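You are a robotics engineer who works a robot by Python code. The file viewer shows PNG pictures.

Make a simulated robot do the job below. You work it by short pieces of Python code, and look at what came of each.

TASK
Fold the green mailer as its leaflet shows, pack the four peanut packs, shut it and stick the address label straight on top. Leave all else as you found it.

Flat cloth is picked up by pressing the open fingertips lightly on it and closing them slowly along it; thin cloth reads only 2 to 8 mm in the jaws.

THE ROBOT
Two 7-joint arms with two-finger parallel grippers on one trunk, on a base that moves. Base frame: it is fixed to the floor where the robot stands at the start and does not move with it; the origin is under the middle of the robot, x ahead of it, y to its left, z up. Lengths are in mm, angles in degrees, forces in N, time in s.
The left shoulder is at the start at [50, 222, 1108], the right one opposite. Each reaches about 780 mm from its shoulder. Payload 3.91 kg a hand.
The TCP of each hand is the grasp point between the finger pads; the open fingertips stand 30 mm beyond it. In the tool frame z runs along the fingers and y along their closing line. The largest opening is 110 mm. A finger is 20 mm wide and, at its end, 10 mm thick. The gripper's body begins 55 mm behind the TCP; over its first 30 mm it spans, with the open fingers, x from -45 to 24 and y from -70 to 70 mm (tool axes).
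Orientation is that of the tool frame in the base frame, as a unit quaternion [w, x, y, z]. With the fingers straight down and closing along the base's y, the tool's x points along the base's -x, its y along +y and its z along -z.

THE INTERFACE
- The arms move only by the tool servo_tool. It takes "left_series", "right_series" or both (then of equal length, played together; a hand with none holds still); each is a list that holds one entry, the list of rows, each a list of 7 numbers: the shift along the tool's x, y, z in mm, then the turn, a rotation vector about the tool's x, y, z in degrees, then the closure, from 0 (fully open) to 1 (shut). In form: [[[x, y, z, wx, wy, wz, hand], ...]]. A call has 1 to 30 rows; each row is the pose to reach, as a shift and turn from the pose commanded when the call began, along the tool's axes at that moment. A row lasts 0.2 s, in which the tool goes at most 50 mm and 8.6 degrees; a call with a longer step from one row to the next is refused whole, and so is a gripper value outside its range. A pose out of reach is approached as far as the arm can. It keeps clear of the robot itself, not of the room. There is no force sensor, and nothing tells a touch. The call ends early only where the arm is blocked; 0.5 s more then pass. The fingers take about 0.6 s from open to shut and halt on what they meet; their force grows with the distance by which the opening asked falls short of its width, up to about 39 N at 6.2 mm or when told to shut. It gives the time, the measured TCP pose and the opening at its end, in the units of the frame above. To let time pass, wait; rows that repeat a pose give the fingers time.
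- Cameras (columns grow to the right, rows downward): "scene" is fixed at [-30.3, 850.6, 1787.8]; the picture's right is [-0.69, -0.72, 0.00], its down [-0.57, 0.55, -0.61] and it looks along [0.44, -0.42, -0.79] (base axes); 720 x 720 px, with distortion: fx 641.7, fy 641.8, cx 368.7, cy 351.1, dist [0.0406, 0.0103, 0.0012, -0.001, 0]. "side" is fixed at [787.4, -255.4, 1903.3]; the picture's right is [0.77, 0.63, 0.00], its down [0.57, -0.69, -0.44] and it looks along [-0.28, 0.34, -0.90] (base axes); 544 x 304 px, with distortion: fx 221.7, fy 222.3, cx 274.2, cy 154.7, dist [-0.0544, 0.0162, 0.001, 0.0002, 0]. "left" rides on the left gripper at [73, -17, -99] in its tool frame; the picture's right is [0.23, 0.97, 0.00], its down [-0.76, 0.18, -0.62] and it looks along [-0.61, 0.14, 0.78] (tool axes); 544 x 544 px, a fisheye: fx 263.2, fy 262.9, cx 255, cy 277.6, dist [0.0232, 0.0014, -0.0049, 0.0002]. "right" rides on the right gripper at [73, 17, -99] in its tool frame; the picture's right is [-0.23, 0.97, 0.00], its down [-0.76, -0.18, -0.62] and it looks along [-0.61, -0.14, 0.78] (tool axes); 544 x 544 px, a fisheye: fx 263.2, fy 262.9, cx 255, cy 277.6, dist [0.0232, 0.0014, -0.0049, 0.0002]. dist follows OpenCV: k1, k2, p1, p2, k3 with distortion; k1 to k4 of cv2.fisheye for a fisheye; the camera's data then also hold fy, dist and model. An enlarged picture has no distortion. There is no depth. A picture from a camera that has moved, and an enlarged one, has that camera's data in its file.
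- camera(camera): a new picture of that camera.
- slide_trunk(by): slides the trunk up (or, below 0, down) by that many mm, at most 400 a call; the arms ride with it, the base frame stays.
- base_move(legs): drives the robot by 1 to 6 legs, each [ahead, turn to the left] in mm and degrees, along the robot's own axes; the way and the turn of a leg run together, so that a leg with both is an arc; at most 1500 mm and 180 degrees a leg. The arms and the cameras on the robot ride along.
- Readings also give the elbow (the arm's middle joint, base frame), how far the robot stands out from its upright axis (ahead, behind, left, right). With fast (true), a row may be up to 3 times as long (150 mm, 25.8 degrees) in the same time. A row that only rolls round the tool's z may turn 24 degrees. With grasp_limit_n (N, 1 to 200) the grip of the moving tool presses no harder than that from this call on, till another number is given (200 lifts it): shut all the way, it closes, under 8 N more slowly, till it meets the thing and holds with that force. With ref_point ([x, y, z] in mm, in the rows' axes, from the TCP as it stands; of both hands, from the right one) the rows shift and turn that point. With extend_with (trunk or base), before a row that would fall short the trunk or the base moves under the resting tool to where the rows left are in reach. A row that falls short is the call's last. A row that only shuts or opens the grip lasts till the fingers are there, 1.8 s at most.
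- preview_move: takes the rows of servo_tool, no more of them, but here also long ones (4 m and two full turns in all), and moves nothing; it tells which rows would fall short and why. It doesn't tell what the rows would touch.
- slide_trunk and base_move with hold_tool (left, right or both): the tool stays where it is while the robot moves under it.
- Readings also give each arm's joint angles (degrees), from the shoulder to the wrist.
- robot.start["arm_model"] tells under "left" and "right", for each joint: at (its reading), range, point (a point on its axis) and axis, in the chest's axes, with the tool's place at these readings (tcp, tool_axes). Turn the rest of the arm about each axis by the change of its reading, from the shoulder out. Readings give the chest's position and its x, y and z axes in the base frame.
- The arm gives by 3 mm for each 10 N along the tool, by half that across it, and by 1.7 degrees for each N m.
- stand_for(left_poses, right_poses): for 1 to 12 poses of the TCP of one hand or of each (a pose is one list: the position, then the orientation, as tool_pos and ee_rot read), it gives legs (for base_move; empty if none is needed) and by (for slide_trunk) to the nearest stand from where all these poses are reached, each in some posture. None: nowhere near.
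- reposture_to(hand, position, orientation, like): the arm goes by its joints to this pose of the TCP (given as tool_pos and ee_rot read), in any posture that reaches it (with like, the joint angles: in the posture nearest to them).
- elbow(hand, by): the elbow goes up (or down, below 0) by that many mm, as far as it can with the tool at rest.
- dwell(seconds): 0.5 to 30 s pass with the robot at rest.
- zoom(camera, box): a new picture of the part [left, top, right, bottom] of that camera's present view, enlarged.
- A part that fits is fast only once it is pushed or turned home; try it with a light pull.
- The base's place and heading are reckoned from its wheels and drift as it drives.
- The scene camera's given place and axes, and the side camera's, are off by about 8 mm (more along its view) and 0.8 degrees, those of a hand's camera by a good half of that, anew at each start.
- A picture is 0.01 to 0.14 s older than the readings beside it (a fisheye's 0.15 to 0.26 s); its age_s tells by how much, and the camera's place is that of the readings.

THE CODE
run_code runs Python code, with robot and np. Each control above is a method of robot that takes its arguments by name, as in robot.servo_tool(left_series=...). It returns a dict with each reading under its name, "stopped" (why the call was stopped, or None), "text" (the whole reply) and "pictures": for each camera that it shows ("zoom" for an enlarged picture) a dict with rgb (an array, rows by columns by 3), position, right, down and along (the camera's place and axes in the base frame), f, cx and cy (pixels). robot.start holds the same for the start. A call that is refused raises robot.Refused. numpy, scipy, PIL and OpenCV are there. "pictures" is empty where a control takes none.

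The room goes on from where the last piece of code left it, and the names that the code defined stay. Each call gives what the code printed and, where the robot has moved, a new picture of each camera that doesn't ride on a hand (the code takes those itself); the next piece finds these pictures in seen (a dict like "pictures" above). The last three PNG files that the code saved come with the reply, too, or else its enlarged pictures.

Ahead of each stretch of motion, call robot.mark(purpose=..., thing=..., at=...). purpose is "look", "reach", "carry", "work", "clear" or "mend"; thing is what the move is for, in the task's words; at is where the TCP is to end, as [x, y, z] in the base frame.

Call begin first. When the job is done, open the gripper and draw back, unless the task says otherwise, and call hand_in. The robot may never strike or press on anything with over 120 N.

Request:
begin()

```text
The code runs in /workdir/runs/start0.
time_s: 0.0
left_tool_pos: [371.1, 281.5, 1044.0]
left_ee_rot: [0.0, 0.0, 1.0, -0.001]
left_grip_width: 110.1
left_joint angles: [91.3, 63.9, -65.8, 114.7, -78.2, 112.6, -126.7]
left_elbow: [199.1, 481.1, 1118.6]
right_tool_pos: [271.2, -66.0, 1159.0]
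right_ee_rot: [0.0, 0.001, 1.0, 0.001]
right_grip_width: 110.0
right_joint angles: [110.5, 22.5, -59.9, 111.6, -55.2, 115.2, -77.6]
right_elbow: [308.6, -321.1, 1215.9]
trunk travel left (down, up): [-350.0, 132.0]
robot x, y, heading: [3.5, -2.6, 0.2]
stands out: [419.0, 293.0, 550.0, 386.0]
chest position: [-0.4, -0.5, 1107.6]
chest axes: [[1.0, 0.0, 0.0], [0.0, 1.0, 0.0], [0.0, 0.0, 1.0]]
at 0 s; pictures: scene, side
```

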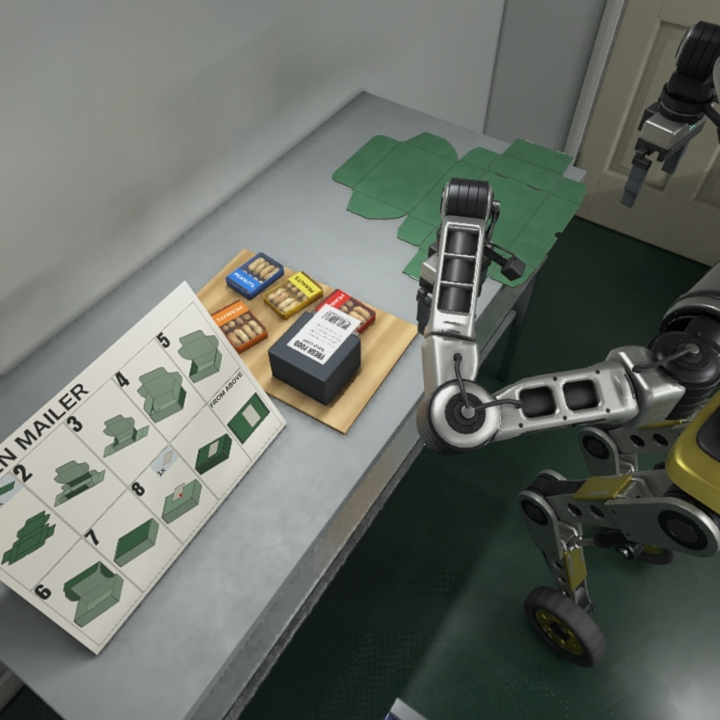

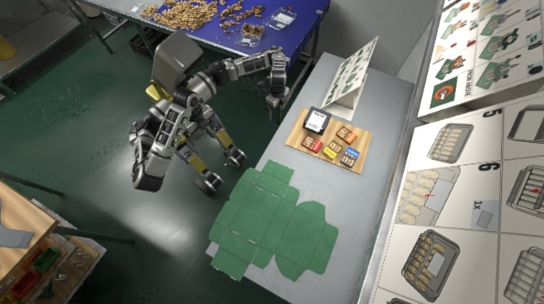

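```python
import PIL.Image as I, os
print(os.getcwd())
print(robot.start.keys())
print(robot.start['text'])
def save(p,name):
    I.fromarray(np.asarray(p['rgb']).astype('uint8')).save(name)
r=robot.zoom(camera='scene',box=[0,270,300,660]); p=r['pictures']['zoom']; print(p['rgb'].shape, {k:v for k,v in p.items() if k!='rgb'}); save(p,'a.png')
r=robot.zoom(camera='scene',box=[320,100,600,320]); p=r['pictures']['zoom']; save(p,'b.png')
r=robot.zoom(camera='side',box=[195,150,355,295]); p=r['pictures']['zoom']; save(p,'c.png')
print(robot.start['arm_model'])
```

```text
/workdir/runs/start0
dict_keys(['stopped', 'text', 'time_s', 'left_tool_pos', 'left_ee_rot', 'left_grip_width', 'left_joint angles', 'left_elbow', 'right_tool_pos', 'right_ee_rot', 'right_grip_width', 'right_joint angles', 'right_elbow', 'trunk travel left (down, up)', 'robot x, y, heading', 'stands out', 'chest position', 'chest axes', 'pictures', 'arm_model'])
time_s: 0.0
left_tool_pos: [371.1, 281.5, 1044.0]
left_ee_rot: [0.0, 0.0, 1.0, -0.001]
left_grip_width: 110.1
left_joint angles: [91.3, 63.9, -65.8, 114.7, -78.2, 112.6, -126.7]
left_elbow: [199.1, 481.1, 1118.6]
right_tool_pos: [271.2, -66.0, 1159.0]
right_ee_rot: [0.0, 0.001, 1.0, 0.001]
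right_grip_width: 110.0
right_joint angles: [110.5, 22.5, -59.9, 111.6, -55.2, 115.2, -77.6]
right_elbow: [308.6, -321.1, 1215.9]
trunk travel left (down, up): [-350.0, 132.0]
robot x, y, heading: [3.5, -2.6, 0.2]
stands out: [419.0, 293.0, 550.0, 386.0]
chest position: [-0.4, -0.5, 1107.6]
chest axes: [[1.0, 0.0, 0.0], [0.0, 1.0, 0.0], [0.0, 0.0, 1.0]]
(720, 720, 3) {'position': array([ -30.3,  850.6, 1787.8]), 'right': array([-0.695, -0.719,  0.   ]), 'down': array([-0.5691,  0.5501, -0.6111]), 'along': array([ 0.4394, -0.4247, -0.7916]), 'f': 1196.4, 'cx': 678.8, 'cy': 151.0, 'age_s': 0.08}
{'left': {'at': [91.33, 63.92, -65.83, 114.66, -78.18, 112.62, -126.73], 'range': [[-66.0, 170.0], [-23.0, 147.0], [-147.0, 147.0], [2.0, 144.0], [-164.0, 164.0], [-115.0, 115.0], [-172.0, 172.0]], 'point': [[50.0, 157.8, 0.0], [50.0, 222.2, 0.0], [89.2, 302.4, 0.9], [197.0, 481.5, 11.6], [262.6, 426.4, 50.9], [370.9, 281.6, 126.3], [370.8, 281.6, 71.3]], 'axis': [[0.0, -1.0, 0.0], [-0.0233, 0.0, 0.9997], [-0.4394, -0.8982, -0.0102], [0.3889, -0.18, -0.9035], [-0.5526, 0.7392, -0.3851], [0.8012, 0.5984, -0.001], [0.0005, 0.0011, 1.0]], 'slides': [False, False, False, False, False, False, False], 'tcp': [370.8, 281.4, -63.7], 'tool_axes': [[-1.0, -0.0004, 0.0005], [-0.0004, 1.0, -0.0011], [-0.0005, -0.0011, -1.0]]}, 'right': {'at': [110.49, 22.49, -59.85, 111.59, -55.19, 115.16, -77.58], 'range': [[-66.0, 170.0], [-23.0, 147.0], [-147.0, 147.0], [2.0, 144.0], [-164.0, 164.0], [-115.0, 115.0], [-172.0, 172.0]], 'point': [[50.0, -157.8, 0.0], [50.0, -222.2, 0.0], [127.3, -256.4, 28.9], [310.2, -320.1, 108.0], [309.5, -239.9, 157.6], [271.5, -66.8, 241.0], [271.5, -66.8, 186.0]], 'axis': [[0.0, -1.0, 0.0], [0.3501, 0.0, -0.9367], [0.8655, -0.3826, 0.3234], [-0.4827, -0.464, 0.7428], [-0.1938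, 0.8837, 0.4261], [-0.9768, -0.2142, -0.0001], [-0.0001, 0.0009, -1.0]], 'slides': [False, False, False, False, False, False, False], 'tcp': [271.5, -66.7, 51.0], 'tool_axes': [[-1.0, 0.0009, 0.0001], [0.0009, 1.0, 0.0009], [-0.0001, 0.0009, -1.0]]}}
at 0 s; pictures: a.png, b.png, c.png
```

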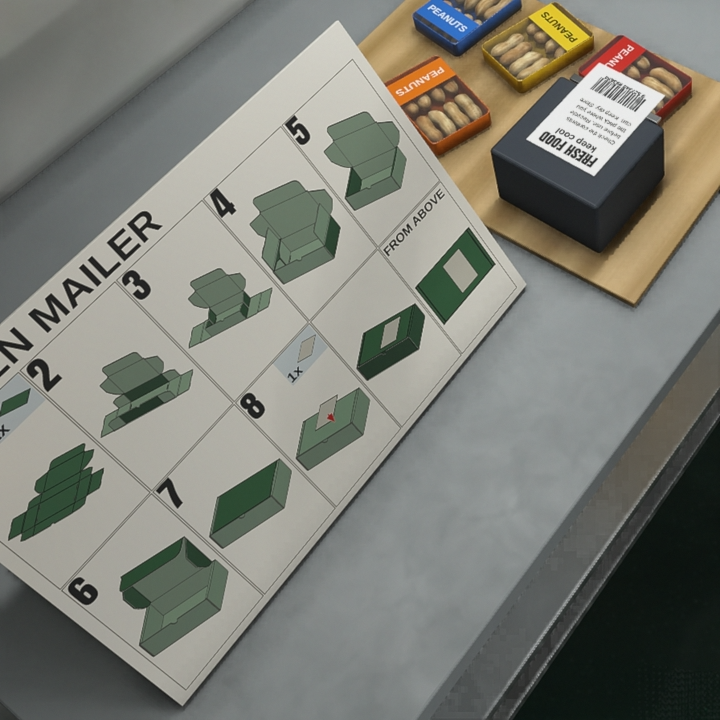

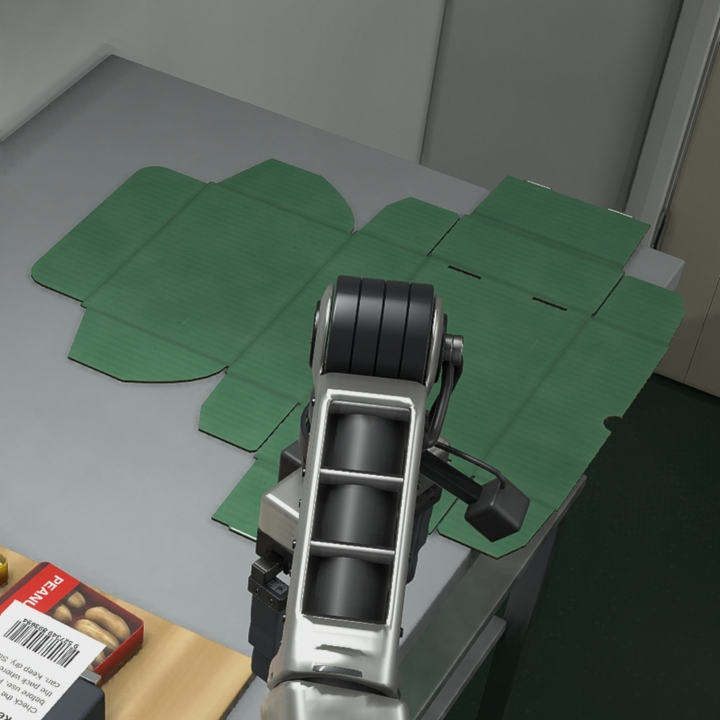

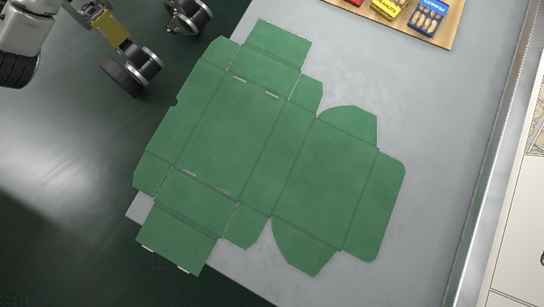

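```python
for n,b in [('a',[0,440,130,570]),('b',[90,320,220,450]),('c',[50,520,180,650])]:
    r=robot.zoom(camera='scene',box=b); p=r['pictures']['zoom']; save(p,n+'.png')
```

```text
at 0 s; pictures: a.png, b.png, c.png
```

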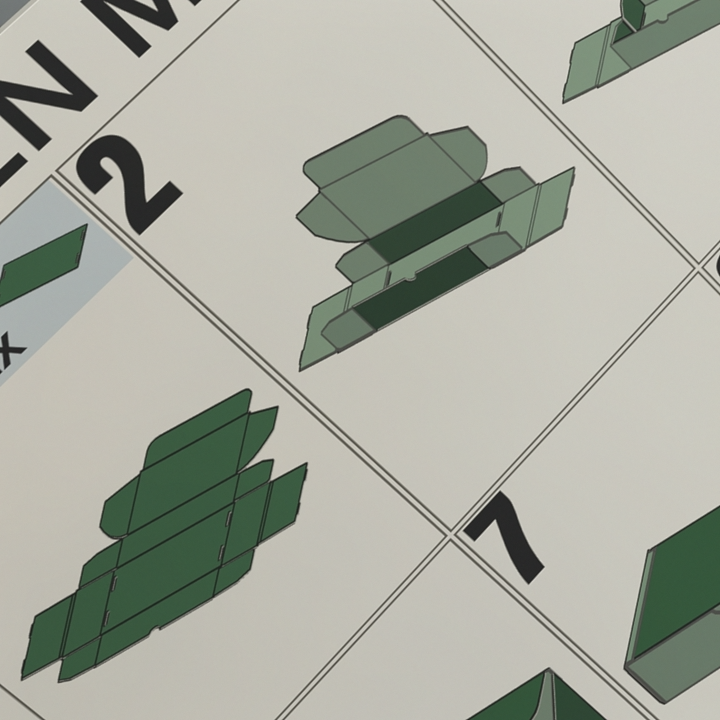

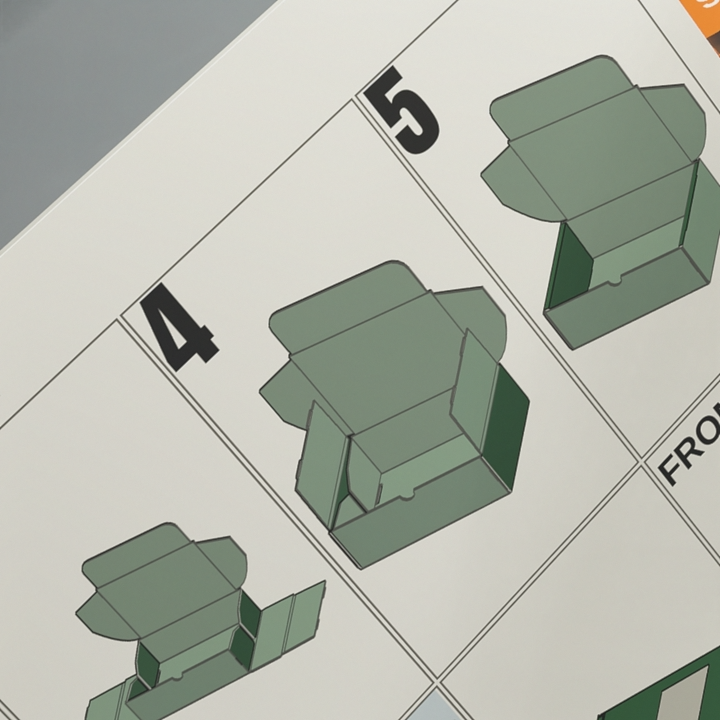

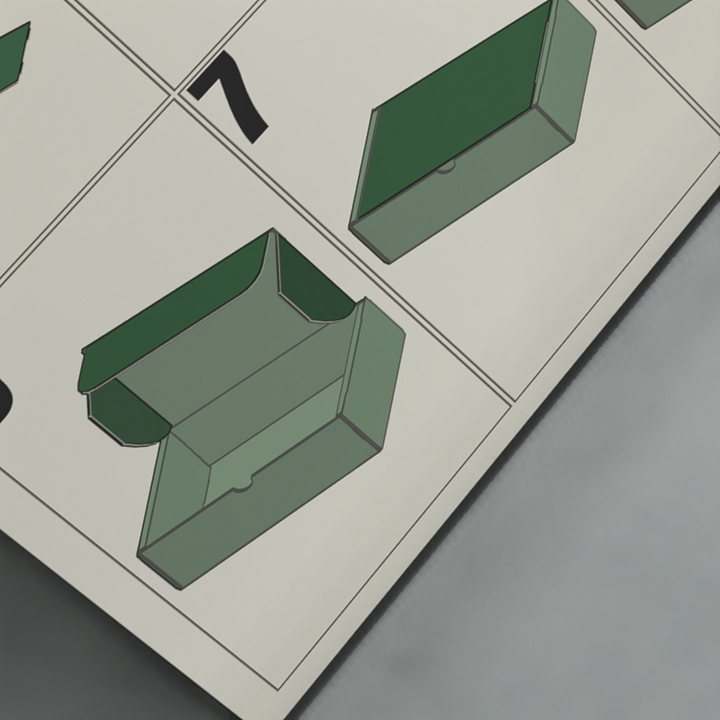

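```python
r=robot.zoom(camera='scene',box=[150,390,280,520]); p=r['pictures']['zoom']; save(p,'a.png')
r=robot.camera(camera='left'); pl=r['pictures']['left']; save(pl,'b.png'); print({k:v for k,v in pl.items() if k!='rgb'})
r=robot.camera(camera='right'); pr=r['pictures']['right']; save(pr,'c.png'); print({k:v for k,v in pr.items() if k!='rgb'})
print({k:v for k,v in robot.start['pictures']['scene'].items() if k!='rgb'})
print({k:v for k,v in robot.start['pictures']['side'].items() if k!='rgb'})
```

```text
{'position': array([ 296. ,  265.3, 1143.6]), 'right': array([-0.2281,  0.9736, -0.0018]), 'down': array([0.7619, 0.1797, 0.6223]), 'along': array([ 0.6063,  0.1406, -0.7828]), 'f': 263.2, 'cx': 255.0, 'cy': 277.6, 'fy': 262.9, 'dist': array([ 0.0232,  0.0014, -0.0049,  0.0002]), 'model': 'fisheye', 'age_s': 0.159}
{'position': array([ 197.3,  -50.9, 1259.1]), 'right': array([2.285e-01, 9.735e-01, 6.000e-04]), 'down': array([ 0.7618, -0.1791,  0.6226]), 'along': array([ 0.6062, -0.1418, -0.7825]), 'f': 263.2, 'cx': 255.0, 'cy': 277.6, 'fy': 262.9, 'dist': array([ 0.0232,  0.0014, -0.0049,  0.0002]), 'model': 'fisheye', 'age_s': 0.188}
{'position': array([ -30.3,  850.6, 1787.8]), 'right': array([-0.695, -0.719,  0.   ]), 'down': array([-0.5691,  0.5501, -0.6111]), 'along': array([ 0.4394, -0.4247, -0.7916]), 'f': 641.7, 'cx': 368.7, 'cy': 351.1, 'fy': 641.8, 'dist': array([ 0.0406,  0.0103,  0.0012, -0.001 ,  0.    ]), 'model': 'radial', 'age_s': 0.08}
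{'position': array([ 787.4, -255.4, 1903.3]), 'right': array([0.7734, 0.6339, 0.    ]), 'down': array([ 0.568 , -0.6929, -0.4441]), 'along': array([-0.2815,  0.3435, -0.896 ]), 'f': 221.7, 'cx': 274.2, 'cy': 154.7, 'fy': 222.3, 'dist': array([-0.0544,  0.0162,  0.001 ,  0.0002,  0.    ]), 'model': 'radial', 'age_s': 0.098}
at 0 s; pictures: a.png, b.png, c.png
```

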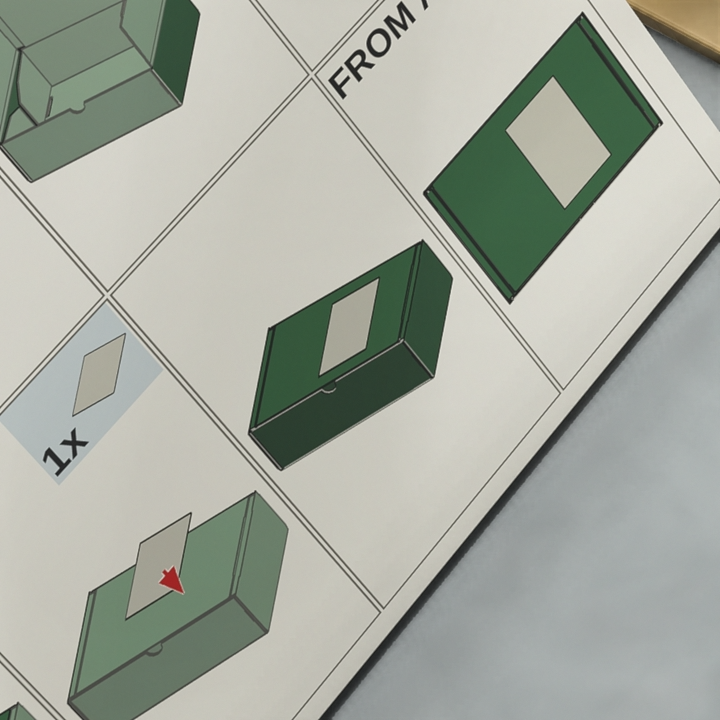

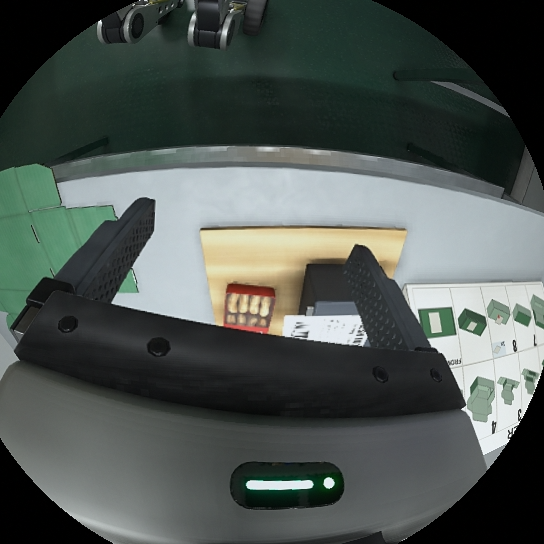

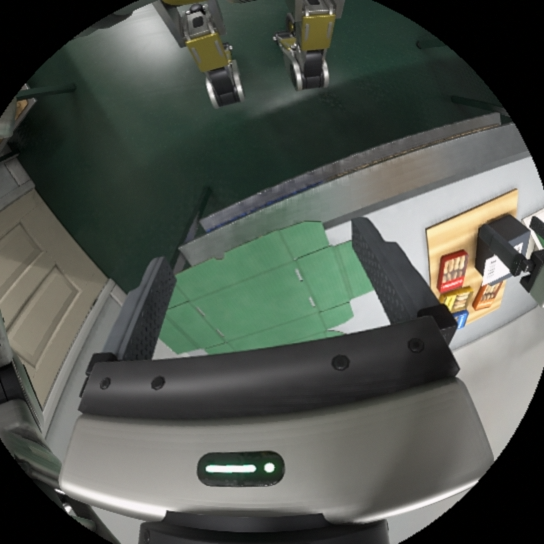

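```python
import cv2, json
from PIL import ImageDraw
def ray(p,u,v):
    f=p['f']; fy=p.get('fy',f)
    K=np.array([[f,0,p['cx']],[0,fy,p['cy']],[0,0,1.]])
    pts=np.array([[[u,v]]],float)
    m=p.get('model')
    if m=='fisheye':
        x,y=cv2.fisheye.undistortPoints(pts,K,np.array(p['dist'],float))[0,0]
    elif m=='radial':
        x,y=cv2.undistortPoints(pts,K,np.array(p['dist'],float))[0,0]
    else:
        x,y=(u-p['cx'])/f,(v-p['cy'])/fy
    d=x*np.array(p['right'])+y*np.array(p['down'])+np.array(p['along'])
    return np.array(p['position'],float), d/np.linalg.norm(d)
def onz(p,u,v,z):
    o,d=ray(p,u,v); return o+d*(z-o[2])/d[2]
def proj(p,P):
    P=np.atleast_2d(np.array(P,float))-np.array(p['position'])
    c=np.stack([P@np.array(p['right']),P@np.array(p['down']),P@np.array(p['along'])],1)
    f=p['f']; fy=p.get('fy',f); m=p.get('model')
    if m=='fisheye':
        r=np.hypot(c[:,0],c[:,1]); th=np.arctan2(r,c[:,2]); k=p['dist']
        thd=th*(1+k[0]*th**2+k[1]*th**4+k[2]*th**6+k[3]*th**8)
        x=c[:,0]/np.maximum(r,1e-9)*thd; y=c[:,1]/np.maximum(r,1e-9)*thd
    else:
        x=c[:,0]/c[:,2]; y=c[:,1]/c[:,2]
        if m=='radial':
            k1,k2,p1,p2,k3=p['dist']; r2=x*x+y*y; s=1+k1*r2+k2*r2**2+k3*r2**3
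            x,y=x*s+2*p1*x*y+p2*(r2+2*x*x), y*s+p1*(r2+2*y*y)+2*p2*x*y
    return np.stack([f*x+p['cx'],fy*y+p['cy']],1)
def tri(*obs):
    A=np.zeros((3,3)); b=np.zeros(3); rs=[]
    for p,u,v in obs:
        o,d=ray(p,u,v); M=np.eye(3)-np.outer(d,d); A+=M; b+=M@o; rs.append((o,M))
    X=np.linalg.solve(A,b)
    return X,[round(float(np.linalg.norm(M@(X-o))),1) for o,M in rs]
def zoom(c,box):
    return robot.zoom(camera=c,box=box)['pictures']['zoom']
def cam(c):
    return robot.camera(camera=c)['pictures'][c]
def ortho(p,z,x0,x1,y0,y1,s=1.5,grid=50):
    # top view: up = +x, left = +y
    W=int((y1-y0)*s); H=int((x1-x0)*s)
    yy=y1-(np.arange(W)+.5)/s; xx=x1-(np.arange(H)+.5)/s
    X,Y=np.meshgrid(xx,yy,indexing='ij')
    uv=proj(p,np.stack([X.ravel(),Y.ravel(),np.full(X.size,z)],1)).astype(np.float32)
    im=cv2.remap(np.asarray(p['rgb']).astype('uint8'),uv[:,0].reshape(H,W),uv[:,1].reshape(H,W),cv2.INTER_CUBIC)
    im=I.fromarray(im); d=ImageDraw.Draw(im)
    if grid:
        for x in range(int(np.ceil(x0/grid)*grid),int(x1)+1,grid):
            d.line([(0,(x1-x)*s),(10,(x1-x)*s)],fill=(255,0,0)); d.text((12,(x1-x)*s-5),str(x),fill=(255,255,0))
            for y in range(int(np.ceil(y0/grid)*grid),int(y1)+1,grid):
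                u,v=(y1-y)*s,(x1-x)*s; d.line([(u-2,v),(u+2,v)],fill=(255,0,0)); d.line([(u,v-2),(u,v+2)],fill=(255,0,0))
        for y in range(int(np.ceil(y0/grid)*grid),int(y1)+1,grid):
            d.text(((y1-y)*s-10,2),str(y),fill=(255,255,0))
    return im
np.set_printoptions(precision=1,suppress=True)
S1=zoom('scene',[320,110,600,320]); save(S1,'a.png'); print(S1['rgb'].shape)
D1=zoom('side',[200,155,345,290]); save(D1,'b.png'); print(D1['rgb'].shape)
R1=zoom('right',[150,190,400,380]); save(R1,'c.png'); print(R1['rgb'].shape)
```

```text
(720, 720, 3)
(307, 544, 3)
(544, 544, 3)
at 0 s; pictures: a.png, b.png, c.png
```

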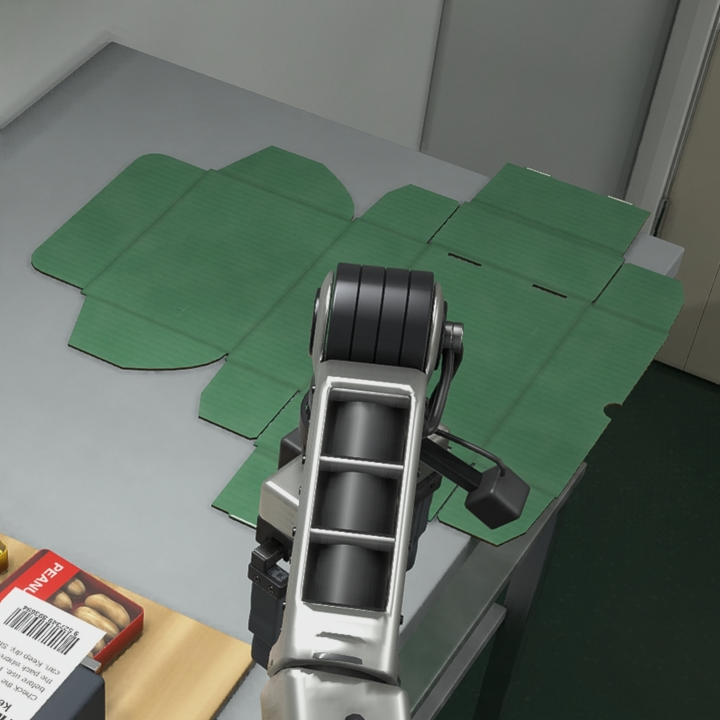

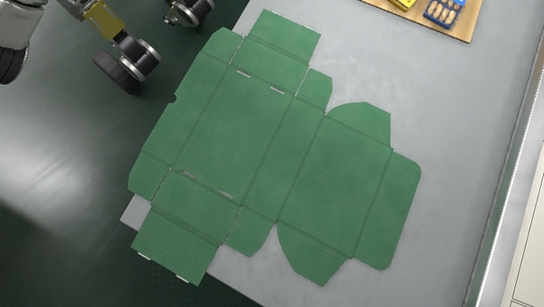

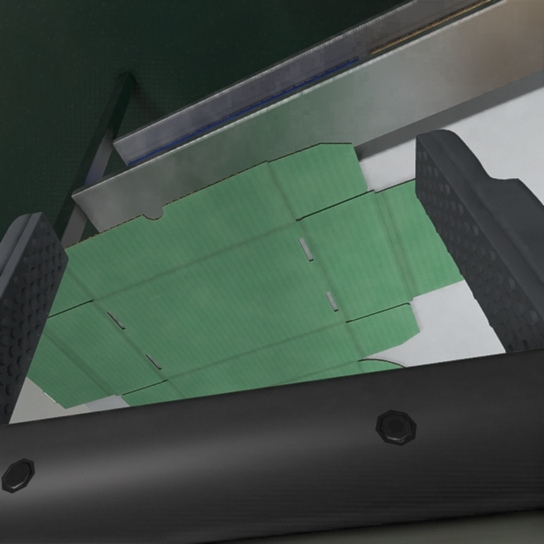

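```python
print(tri((S1,614,410),(D1,172,98),(R1,153,213)))
print(tri((S1,464,260),(D1,226,194),(R1,154,361)))
print(tri((S1,549,291),(D1,189,174),(R1,116,320)))
print(tri((S1,508,163),(D1,198,286),(R1,66,408)))
print(tri((S1,650,212),(D1,131,247)))
print(tri((S1,212,506),(D1,321,34)))
print(tri((S1,273,146),(D1,324,287)))
print(tri((S1,69,346),(D1,390,114)))
print(tri((D1,243,74),(R1,306,250)))
print(tri((D1,278,91),(R1,332,301)))
print(tri((S1,614,410),(R1,153,213)),tri((S1,464,260),(R1,154,361)),tri((S1,549,291),(R1,116,320)))
```

```text
(array([ 439.3, -175. ,  849.9]), [8.3, 6.1, 8.7])
(array([ 655.9, -245.1,  846.2]), [7.4, 4.3, 7.3])
(array([ 573.8, -264.3,  847.7]), [7.9, 5.1, 7.8])
(array([ 722.4, -395. ,  846.1]), [8.2, 5.6, 8.0])
(array([ 577.7, -432.9,  836.3]), [4.4, 4.4])
(array([592.8, 149.8, 841.5]), [2.0, 2.0])
(array([ 902.2, -253.1,  834.8]), [0.2, 0.2])
(array([818.8,  96.8, 837. ]), [1.4, 1.4])
(array([520.1, -40.5, 860.9]), [1.9, 1.9])
(array([602.4, -20.8, 856.3]), [1.4, 1.4])
(array([ 447.2, -179.5,  839.7]), [7.2, 7.2]) (array([ 658.1, -244. ,  845.2]), [7.0, 7.0]) (array([ 578.4, -265.2,  843.9]), [7.3, 7.3])
at 0 s; pictures: none, as the robot has not moved
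```

```python
ortho(S1,842,380,1000,-480,220,s=1.4).save('a.png')
ortho(D1,842,380,1000,-480,220,s=1.4).save('b.png')
ortho(R1,842,380,1000,-480,220,s=1.4).save('c.png')
```

```text
at 0 s; pictures: a.png, b.png, c.png
```

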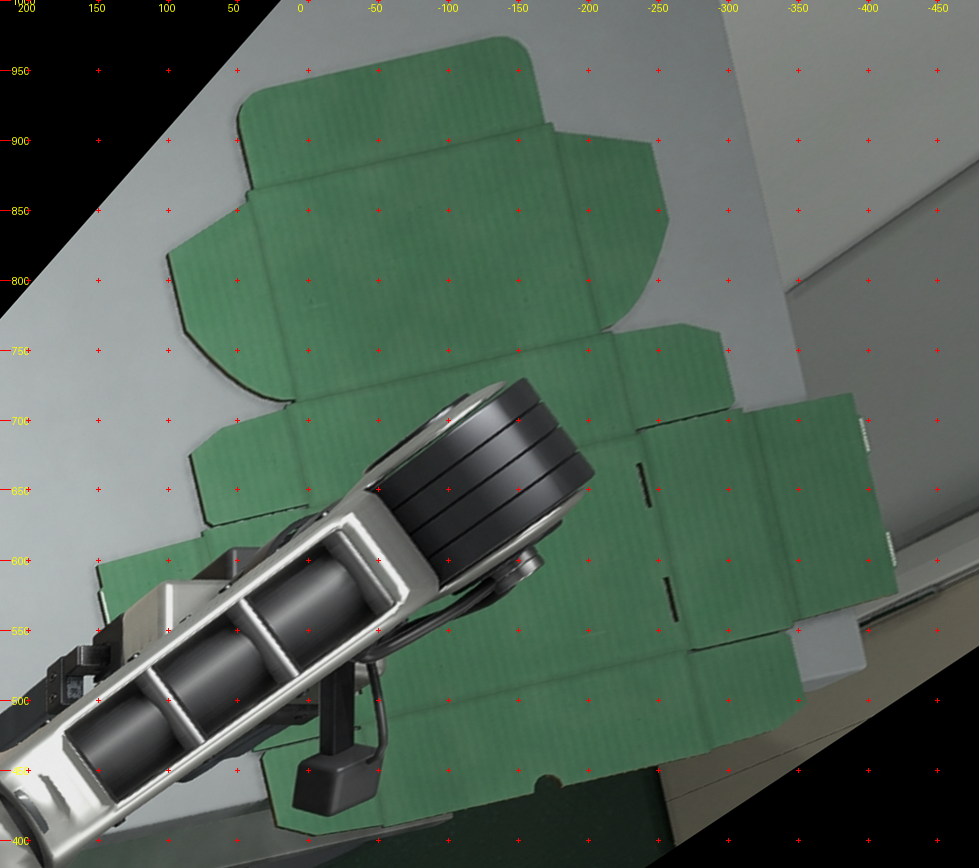

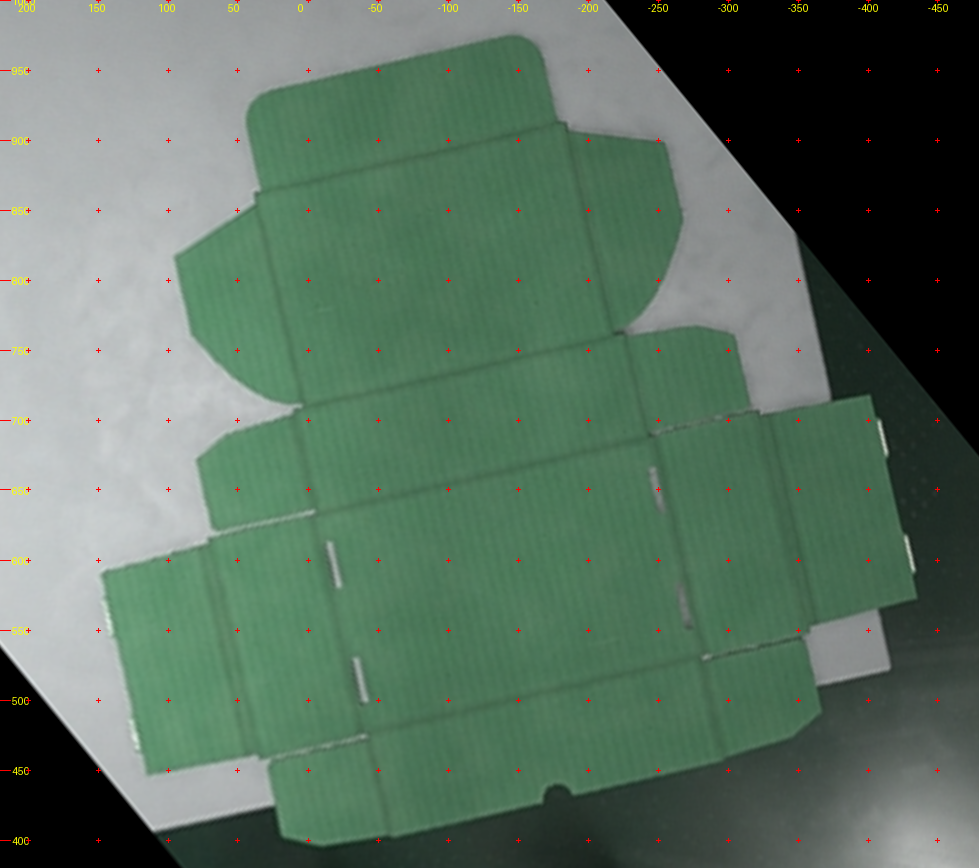

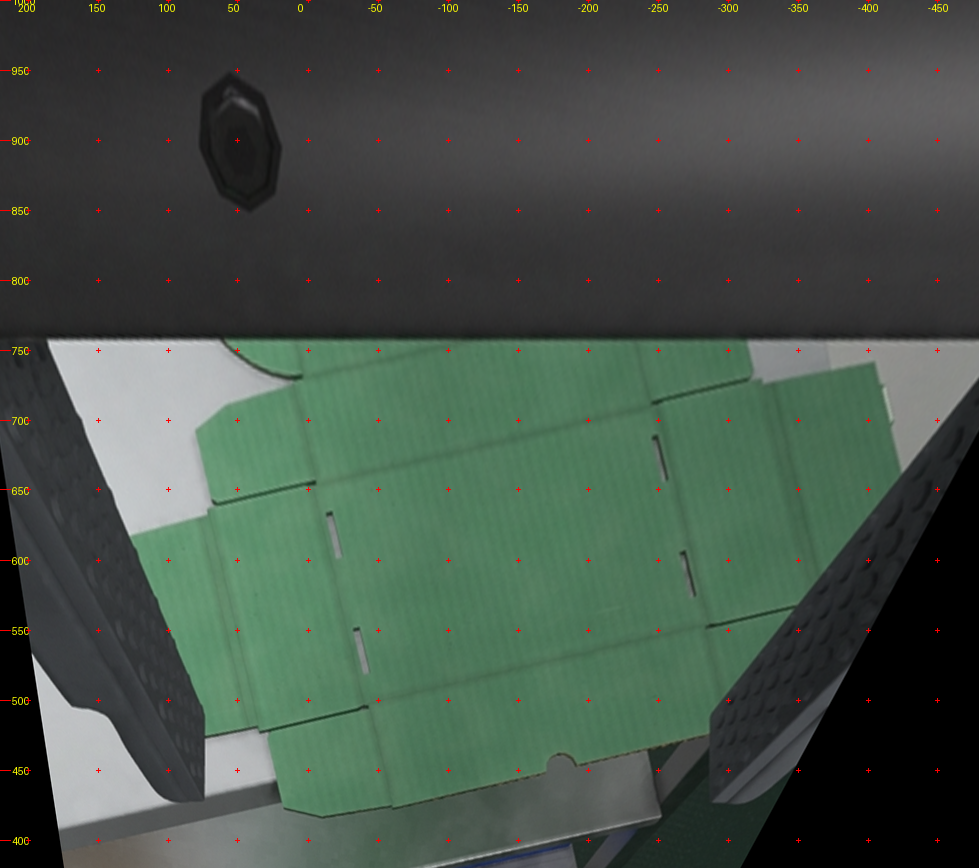

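```python
Z1=zoom('scene',[380,380,720,720]); save(Z1,'a.png')
Z2=zoom('side',[110,20,330,230]); save(Z2,'b.png')
Z3=zoom('scene',[190,230,430,440]); save(Z3,'c.png')
```

```text
at 0 s; pictures: a.png, b.png, c.png
```

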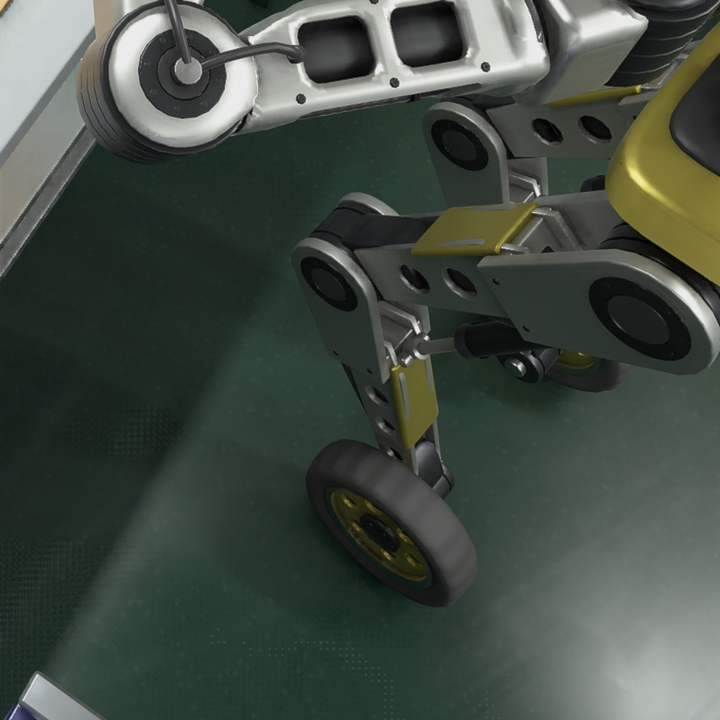

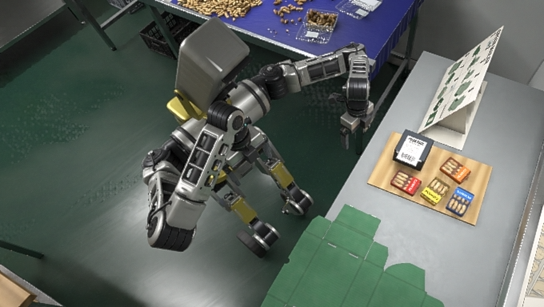

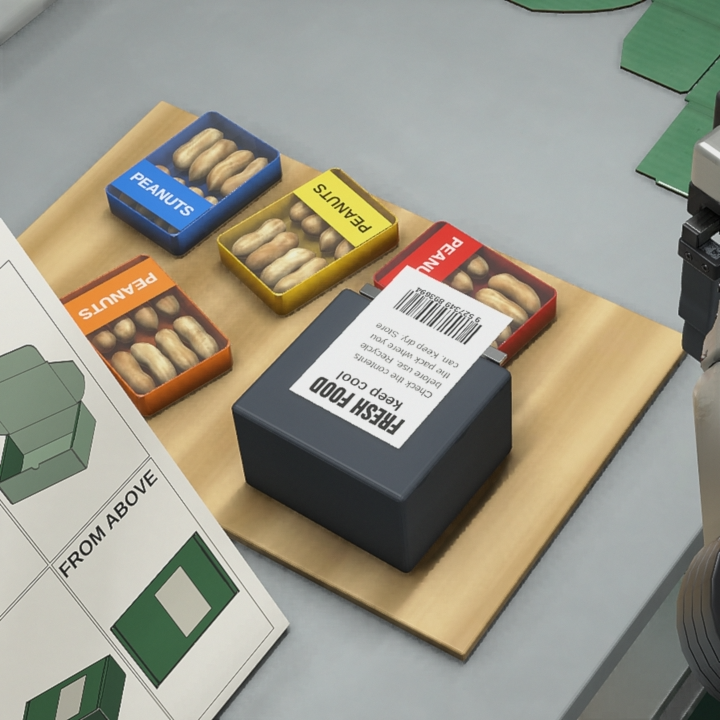

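```python
Z4=zoom('scene',[600,80,720,220]); save(Z4,'a.png')
Z5=zoom('side',[280,95,380,180]); save(Z5,'b.png')
Z6=zoom('left',[190,210,420,360]); save(Z6,'c.png')
```

```text
at 0 s; pictures: a.png, b.png, c.png
```

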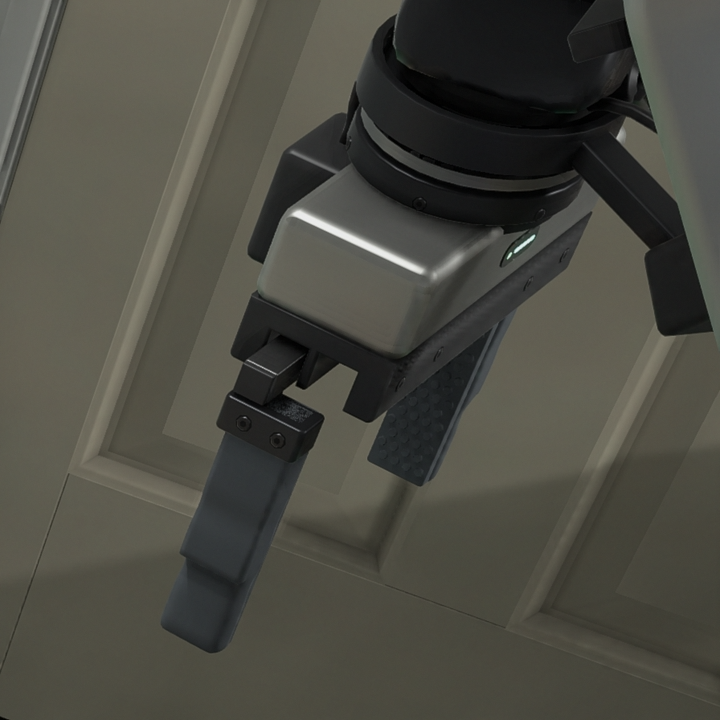

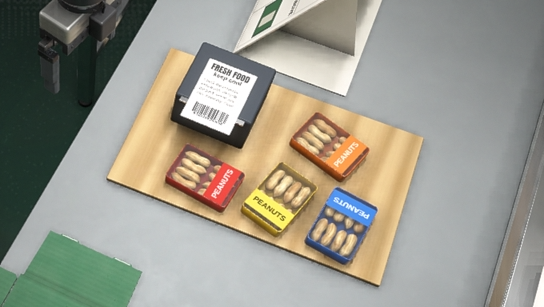

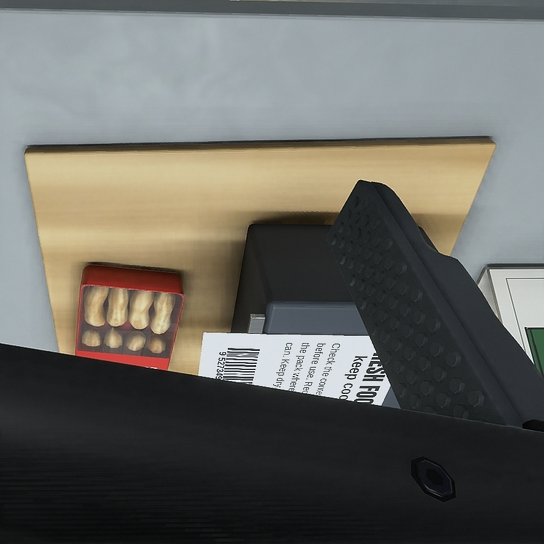

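```python
R2=zoom('right',[160,0,360,130]); save(R2,'a.png')
L2=zoom('left',[20,100,540,260]); save(L2,'b.png')
print('board',tri((Z3,163,101),(Z5,378,286)),tri((Z3,686,327),(Z5,107,178),(Z6,26,151)),tri((Z3,466,658),(Z5,171,48),(Z6,495,142)))
print('label',tri((Z3,405,265),(Z5,181,116)),tri((Z3,513,319),(Z5,230,135),), tri((Z3,290,390),(Z5,257,76)),tri((Z3,401,450),(Z5,209,59)))
print('label',tri((Z3,405,265),(Z5,230,135)),tri((Z3,513,319),(Z5,181,116),(Z6,203,333)))
print('wheel',onz(Z1,378,528,125),onz(Z1,378,528,100))
print('knee',tri((Z1,329,277),(Z2,303,196)))
ortho(Z5,875,380,850,180,600,s=1.8).save('c.png')
```

```text
board (array([867.7, 343.8, 847. ]), [1.7, 1.7]) (array([463.4, 234.2, 853.9]), [5.5, 3.2, 2.4]) (array([390.3, 497.8, 852.7]), [1.0, 3.2, 3.2])
label (array([533.8, 362.5, 948.2]), [35.1, 35.1]) (array([547. , 356.9, 908.3]), [34.0, 34.0]) (array([551.1, 480.1, 929.1]), [1.3, 1.3]) (array([476.7, 461.9, 927.3]), [1.7, 1.7])
label (array([578.3, 368.9, 926.9]), [1.4, 1.4]) (array([505.1, 350.6, 929.4]), [3.2, 2.7, 4.0])
wheel [-41.5 218.7 125. ] [-41.7 209.2 100. ]
knee (array([132.5, 159.2, 438.1]), [15.2, 15.2])
at 0 s; pictures: a.png, b.png, c.png
```

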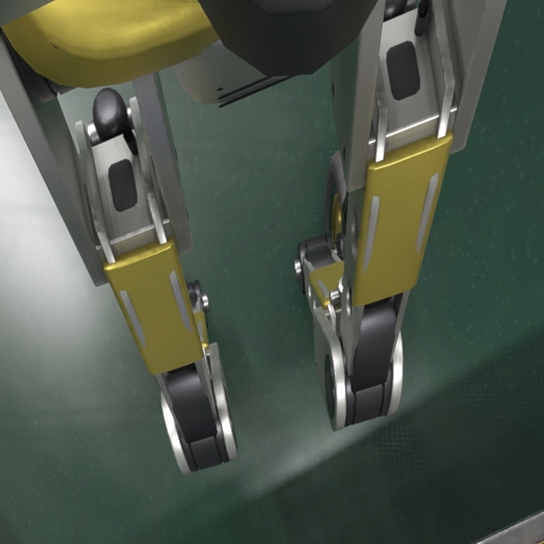

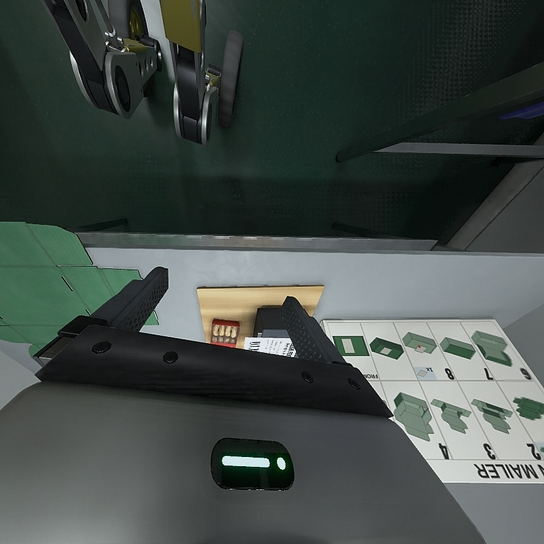

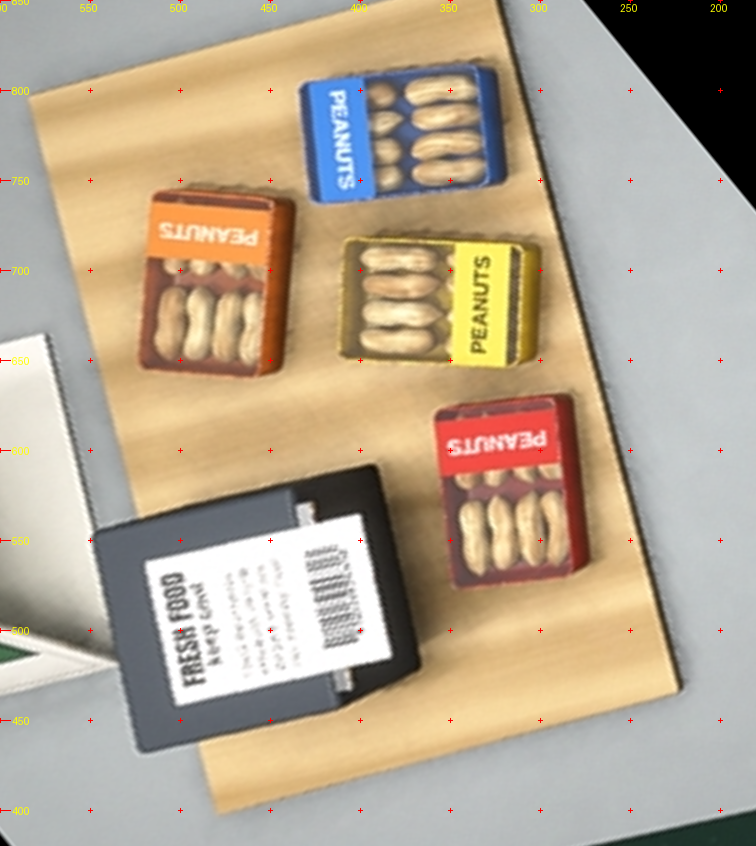

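```python
from scipy.spatial.transform import Rotation as Rot, Slerp
from scipy.optimize import least_squares
print('Lknee',tri((R2,368,422),(L2,195,140),(Z2,305,208)))
print('Rknee',tri((R2,205,465),(L2,110,112),(Z2,265,243)))
AM=robot.start['arm_model']
def fk(side,q,full=False):
    m=AM[side]; R=np.eye(3); t=np.zeros(3); pts=[]; axs=[]
    for i in range(7):
        a=np.array(m['axis'][i]); a=a/np.linalg.norm(a); p=np.array(m['point'][i])
        pts.append(R@p+t); axs.append(R@a)
        Ri=cv2.Rodrigues(a*np.radians(q[i]-m['at'][i]))[0]
        t=R@(p-Ri@p)+t; R=R@Ri
    P=R@np.array(m['tcp'])+t; T=R@np.array(m['tool_axes']).T
    if full: return P,T,np.array(pts),np.array(axs)
    return P,T
for s in ['left','right']:
    print(s,fk(s,AM[s]['at'])[0], fk(s,[0,0,0,0,0,0,0],True))
# underside: shelf edge seen by right cam and scene
Z7=zoom('scene',[440,230,600,420]); save(Z7,'a.png')
Z8=zoom('right',[160,120,330,290]); save(Z8,'b.png')
Z9=zoom('scene',[150,420,450,720]); save(Z9,'c.png')
```

```text
Lknee (array([184.7, 120. , 439.5]), [14.2, 11.5, 16.1])
Rknee (array([ 175.1, -136.4,  431.9]), [17.1, 15.7, 28.7])
left [370.8 281.4 -63.7] (array([  50.3,  222.3, -775.6]), array([[-1.,  0., -0.],
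       [ 0.,  1.,  0.],
       [ 0.,  0., -1.]]), array([[  50. ,  157.8,    0. ],
       [  50. ,  222.2,    0. ],
       [  50. ,  222.2,  -89.3],
       [  70.1,  222.2, -297.6],
       [  50.1,  222.3, -389.7],
       [  50.1,  222.3, -585.6],
       [  50.2,  222.3, -640.6]]), array([[ 0., -1.,  0.],
       [ 1.,  0.,  0.],
       [-0., -0.,  1.],
       [-0., -1., -0.],
       [-0., -0.,  1.],
       [-0., -1., -0.],
       [ 0., -0.,  1.]]))
right [271.5 -66.7  51. ] (array([  50.1, -222.4, -775.6]), array([[-1., -0.,  0.],
       [-0.,  1., -0.],
       [-0., -0., -1.]]), array([[  50. , -157.8,    0. ],
       [  50. , -222.2,    0. ],
       [  50. , -222.2,  -89.3],
       [  70. , -222.3, -297.6],
       [  50. , -222.3, -389.7],
       [  50. , -222.3, -585.6],
       [  50.1, -222.3, -640.6]]), array([[ 0., -1.,  0.],
       [-1.,  0., -0.],
       [-0., -0., -1.],
       [ 0., -1.,  0.],
       [ 0., -0., -1.],
       [ 0., -1.,  0.],
       [ 0., -0., -1.]]))
at 0 s; pictures: a.png, b.png, c.png
```

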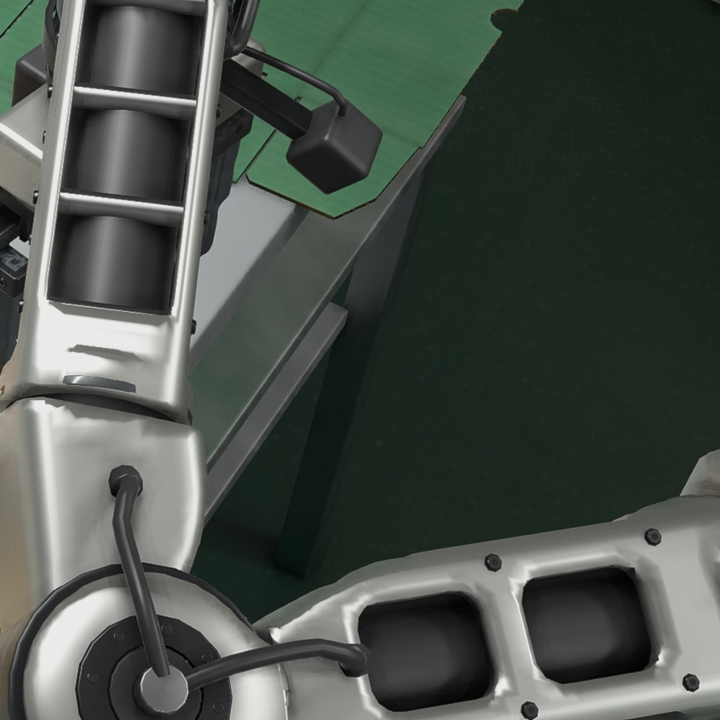

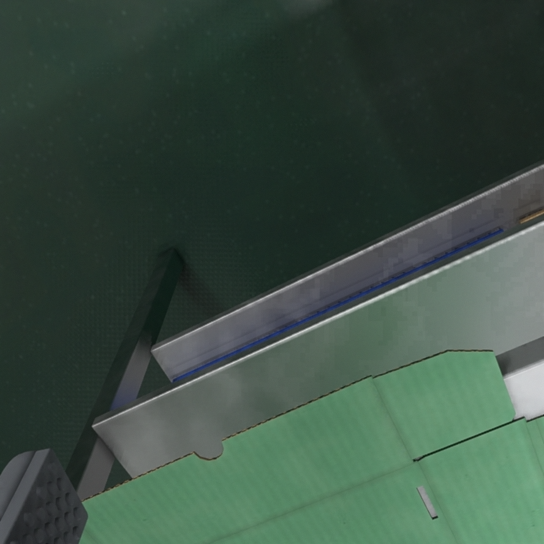

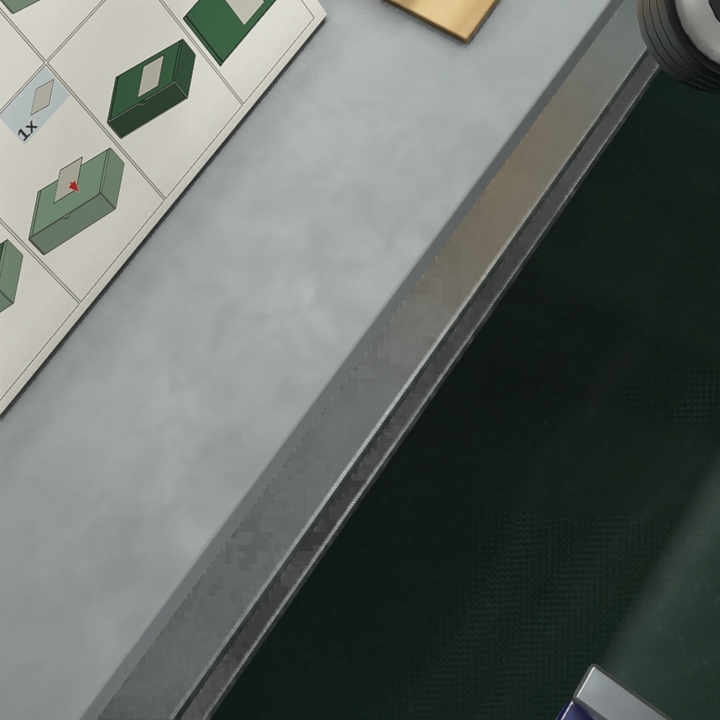

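```python
th0=np.radians(13.1); O0=np.array([590,-143,845.])
def toB(P,O=O0,th=th0):
    d=np.array(P,float)-O; return np.array([d[0]*np.cos(th)+d[1]*np.sin(th),-d[0]*np.sin(th)+d[1]*np.cos(th),d[2]])
for n,o in [('shelf1',((Z7,463,97),(Z8,94,427))),('shelf2',((Z7,346,310),(Z8,152,351))),('leg',((Z7,300,575),(Z8,172,250)))]:
    X,e=tri(*o); print(n,X,e,toB(X))
print('table corner',toB(onz(D1,120,219,845)), 'edge',toB(onz(D1,250,0,845)))
# sharp tiles of the blank
tiles={}
tiles['side']=[zoom('side',[x,y,x+90,y+51]) for x in (200,255) for y in (155,195,235)]
tiles['scene']=[zoom('scene',[x,y,x+120,y+120]) for x,y in ((325,120),(400,120),(470,125),(470,180),(330,180))]
tiles['right']=[zoom('right',[x,y,x+110,y+110]) for x,y in ((160,255),(270,215),(270,260),(215,240))]
def mosaic(ps,z,O,th,u0,u1,v0,v1,s=2.0):
    W=int((v1-v0)*s); H=int((u1-u0)*s)
    vv=v1-(np.arange(W)+.5)/s; uu=u1-(np.arange(H)+.5)/s
    U,V=np.meshgrid(uu,vv,indexing='ij')
    X=O[0]+U*np.cos(th)-V*np.sin(th); Y=O[1]+U*np.sin(th)+V*np.cos(th)
    P=np.stack([X.ravel(),Y.ravel(),np.full(X.size,z)],1)
    out=np.zeros((H,W,3),np.uint8); best=np.zeros((H,W))
    for p in ps:
        uv=proj(p,P).astype(np.float32); h,w=p['rgb'].shape[:2]
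        a=uv[:,0].reshape(H,W); b=uv[:,1].reshape(H,W)
        front=((P-np.array(p['position']))@np.array(p['along'])).reshape(H,W)>0
        m=np.minimum(np.minimum(a,w-1-a),np.minimum(b,h-1-b))*front
        im=cv2.remap(np.asarray(p['rgb']).astype('uint8'),a,b,cv2.INTER_CUBIC)
        k=m>best; out[k]=im[k]; best[k]=m[k]
    return out
def gridim(a,u0,u1,v0,v1,s,g=50):
    im=I.fromarray(a); d=ImageDraw.Draw(im)
    for x in range(int(np.ceil(u0/g)*g),int(u1)+1,g):
        d.text((2,(u1-x)*s-5),str(x),fill=(255,255,0))
        for y in range(int(np.ceil(v0/g)*g),int(v1)+1,g):
            u,v=(v1-y)*s,(u1-x)*s; d.line([(u-2,v),(u+2,v)],fill=(255,0,0)); d.line([(u,v-2),(u,v+2)],fill=(255,0,0))
    for y in range(int(np.ceil(v0/g)*g),int(v1)+1,g): d.text(((v1-y)*s-10,2),str(y),fill=(255,255,0))
    return im
for n,k in zip('abc',['side','scene','right']):
    gridim(mosaic(tiles[k],845,O0,th0,-190,400,-310,310,1.8),-190,400,-310,310,1.8).save(n+'.png')
```

```text
shelf1 [ 552.5 -378.2  572.2] [7.5, 7.5] [ -89.8 -220.6 -272.8]
shelf2 [ 592.8 -371.8  310.6] [5.9, 5.9] [ -49.2 -223.5 -534.4]
leg [ 574.7 -393.1  -68.7] [2.9, 2.9] [ -71.6 -240.1 -913.7]
table corner [-126.5 -248.7    0. ] edge [-119.7  287.3    0. ]
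at 0 s; pictures: a.png, b.png, c.png
```

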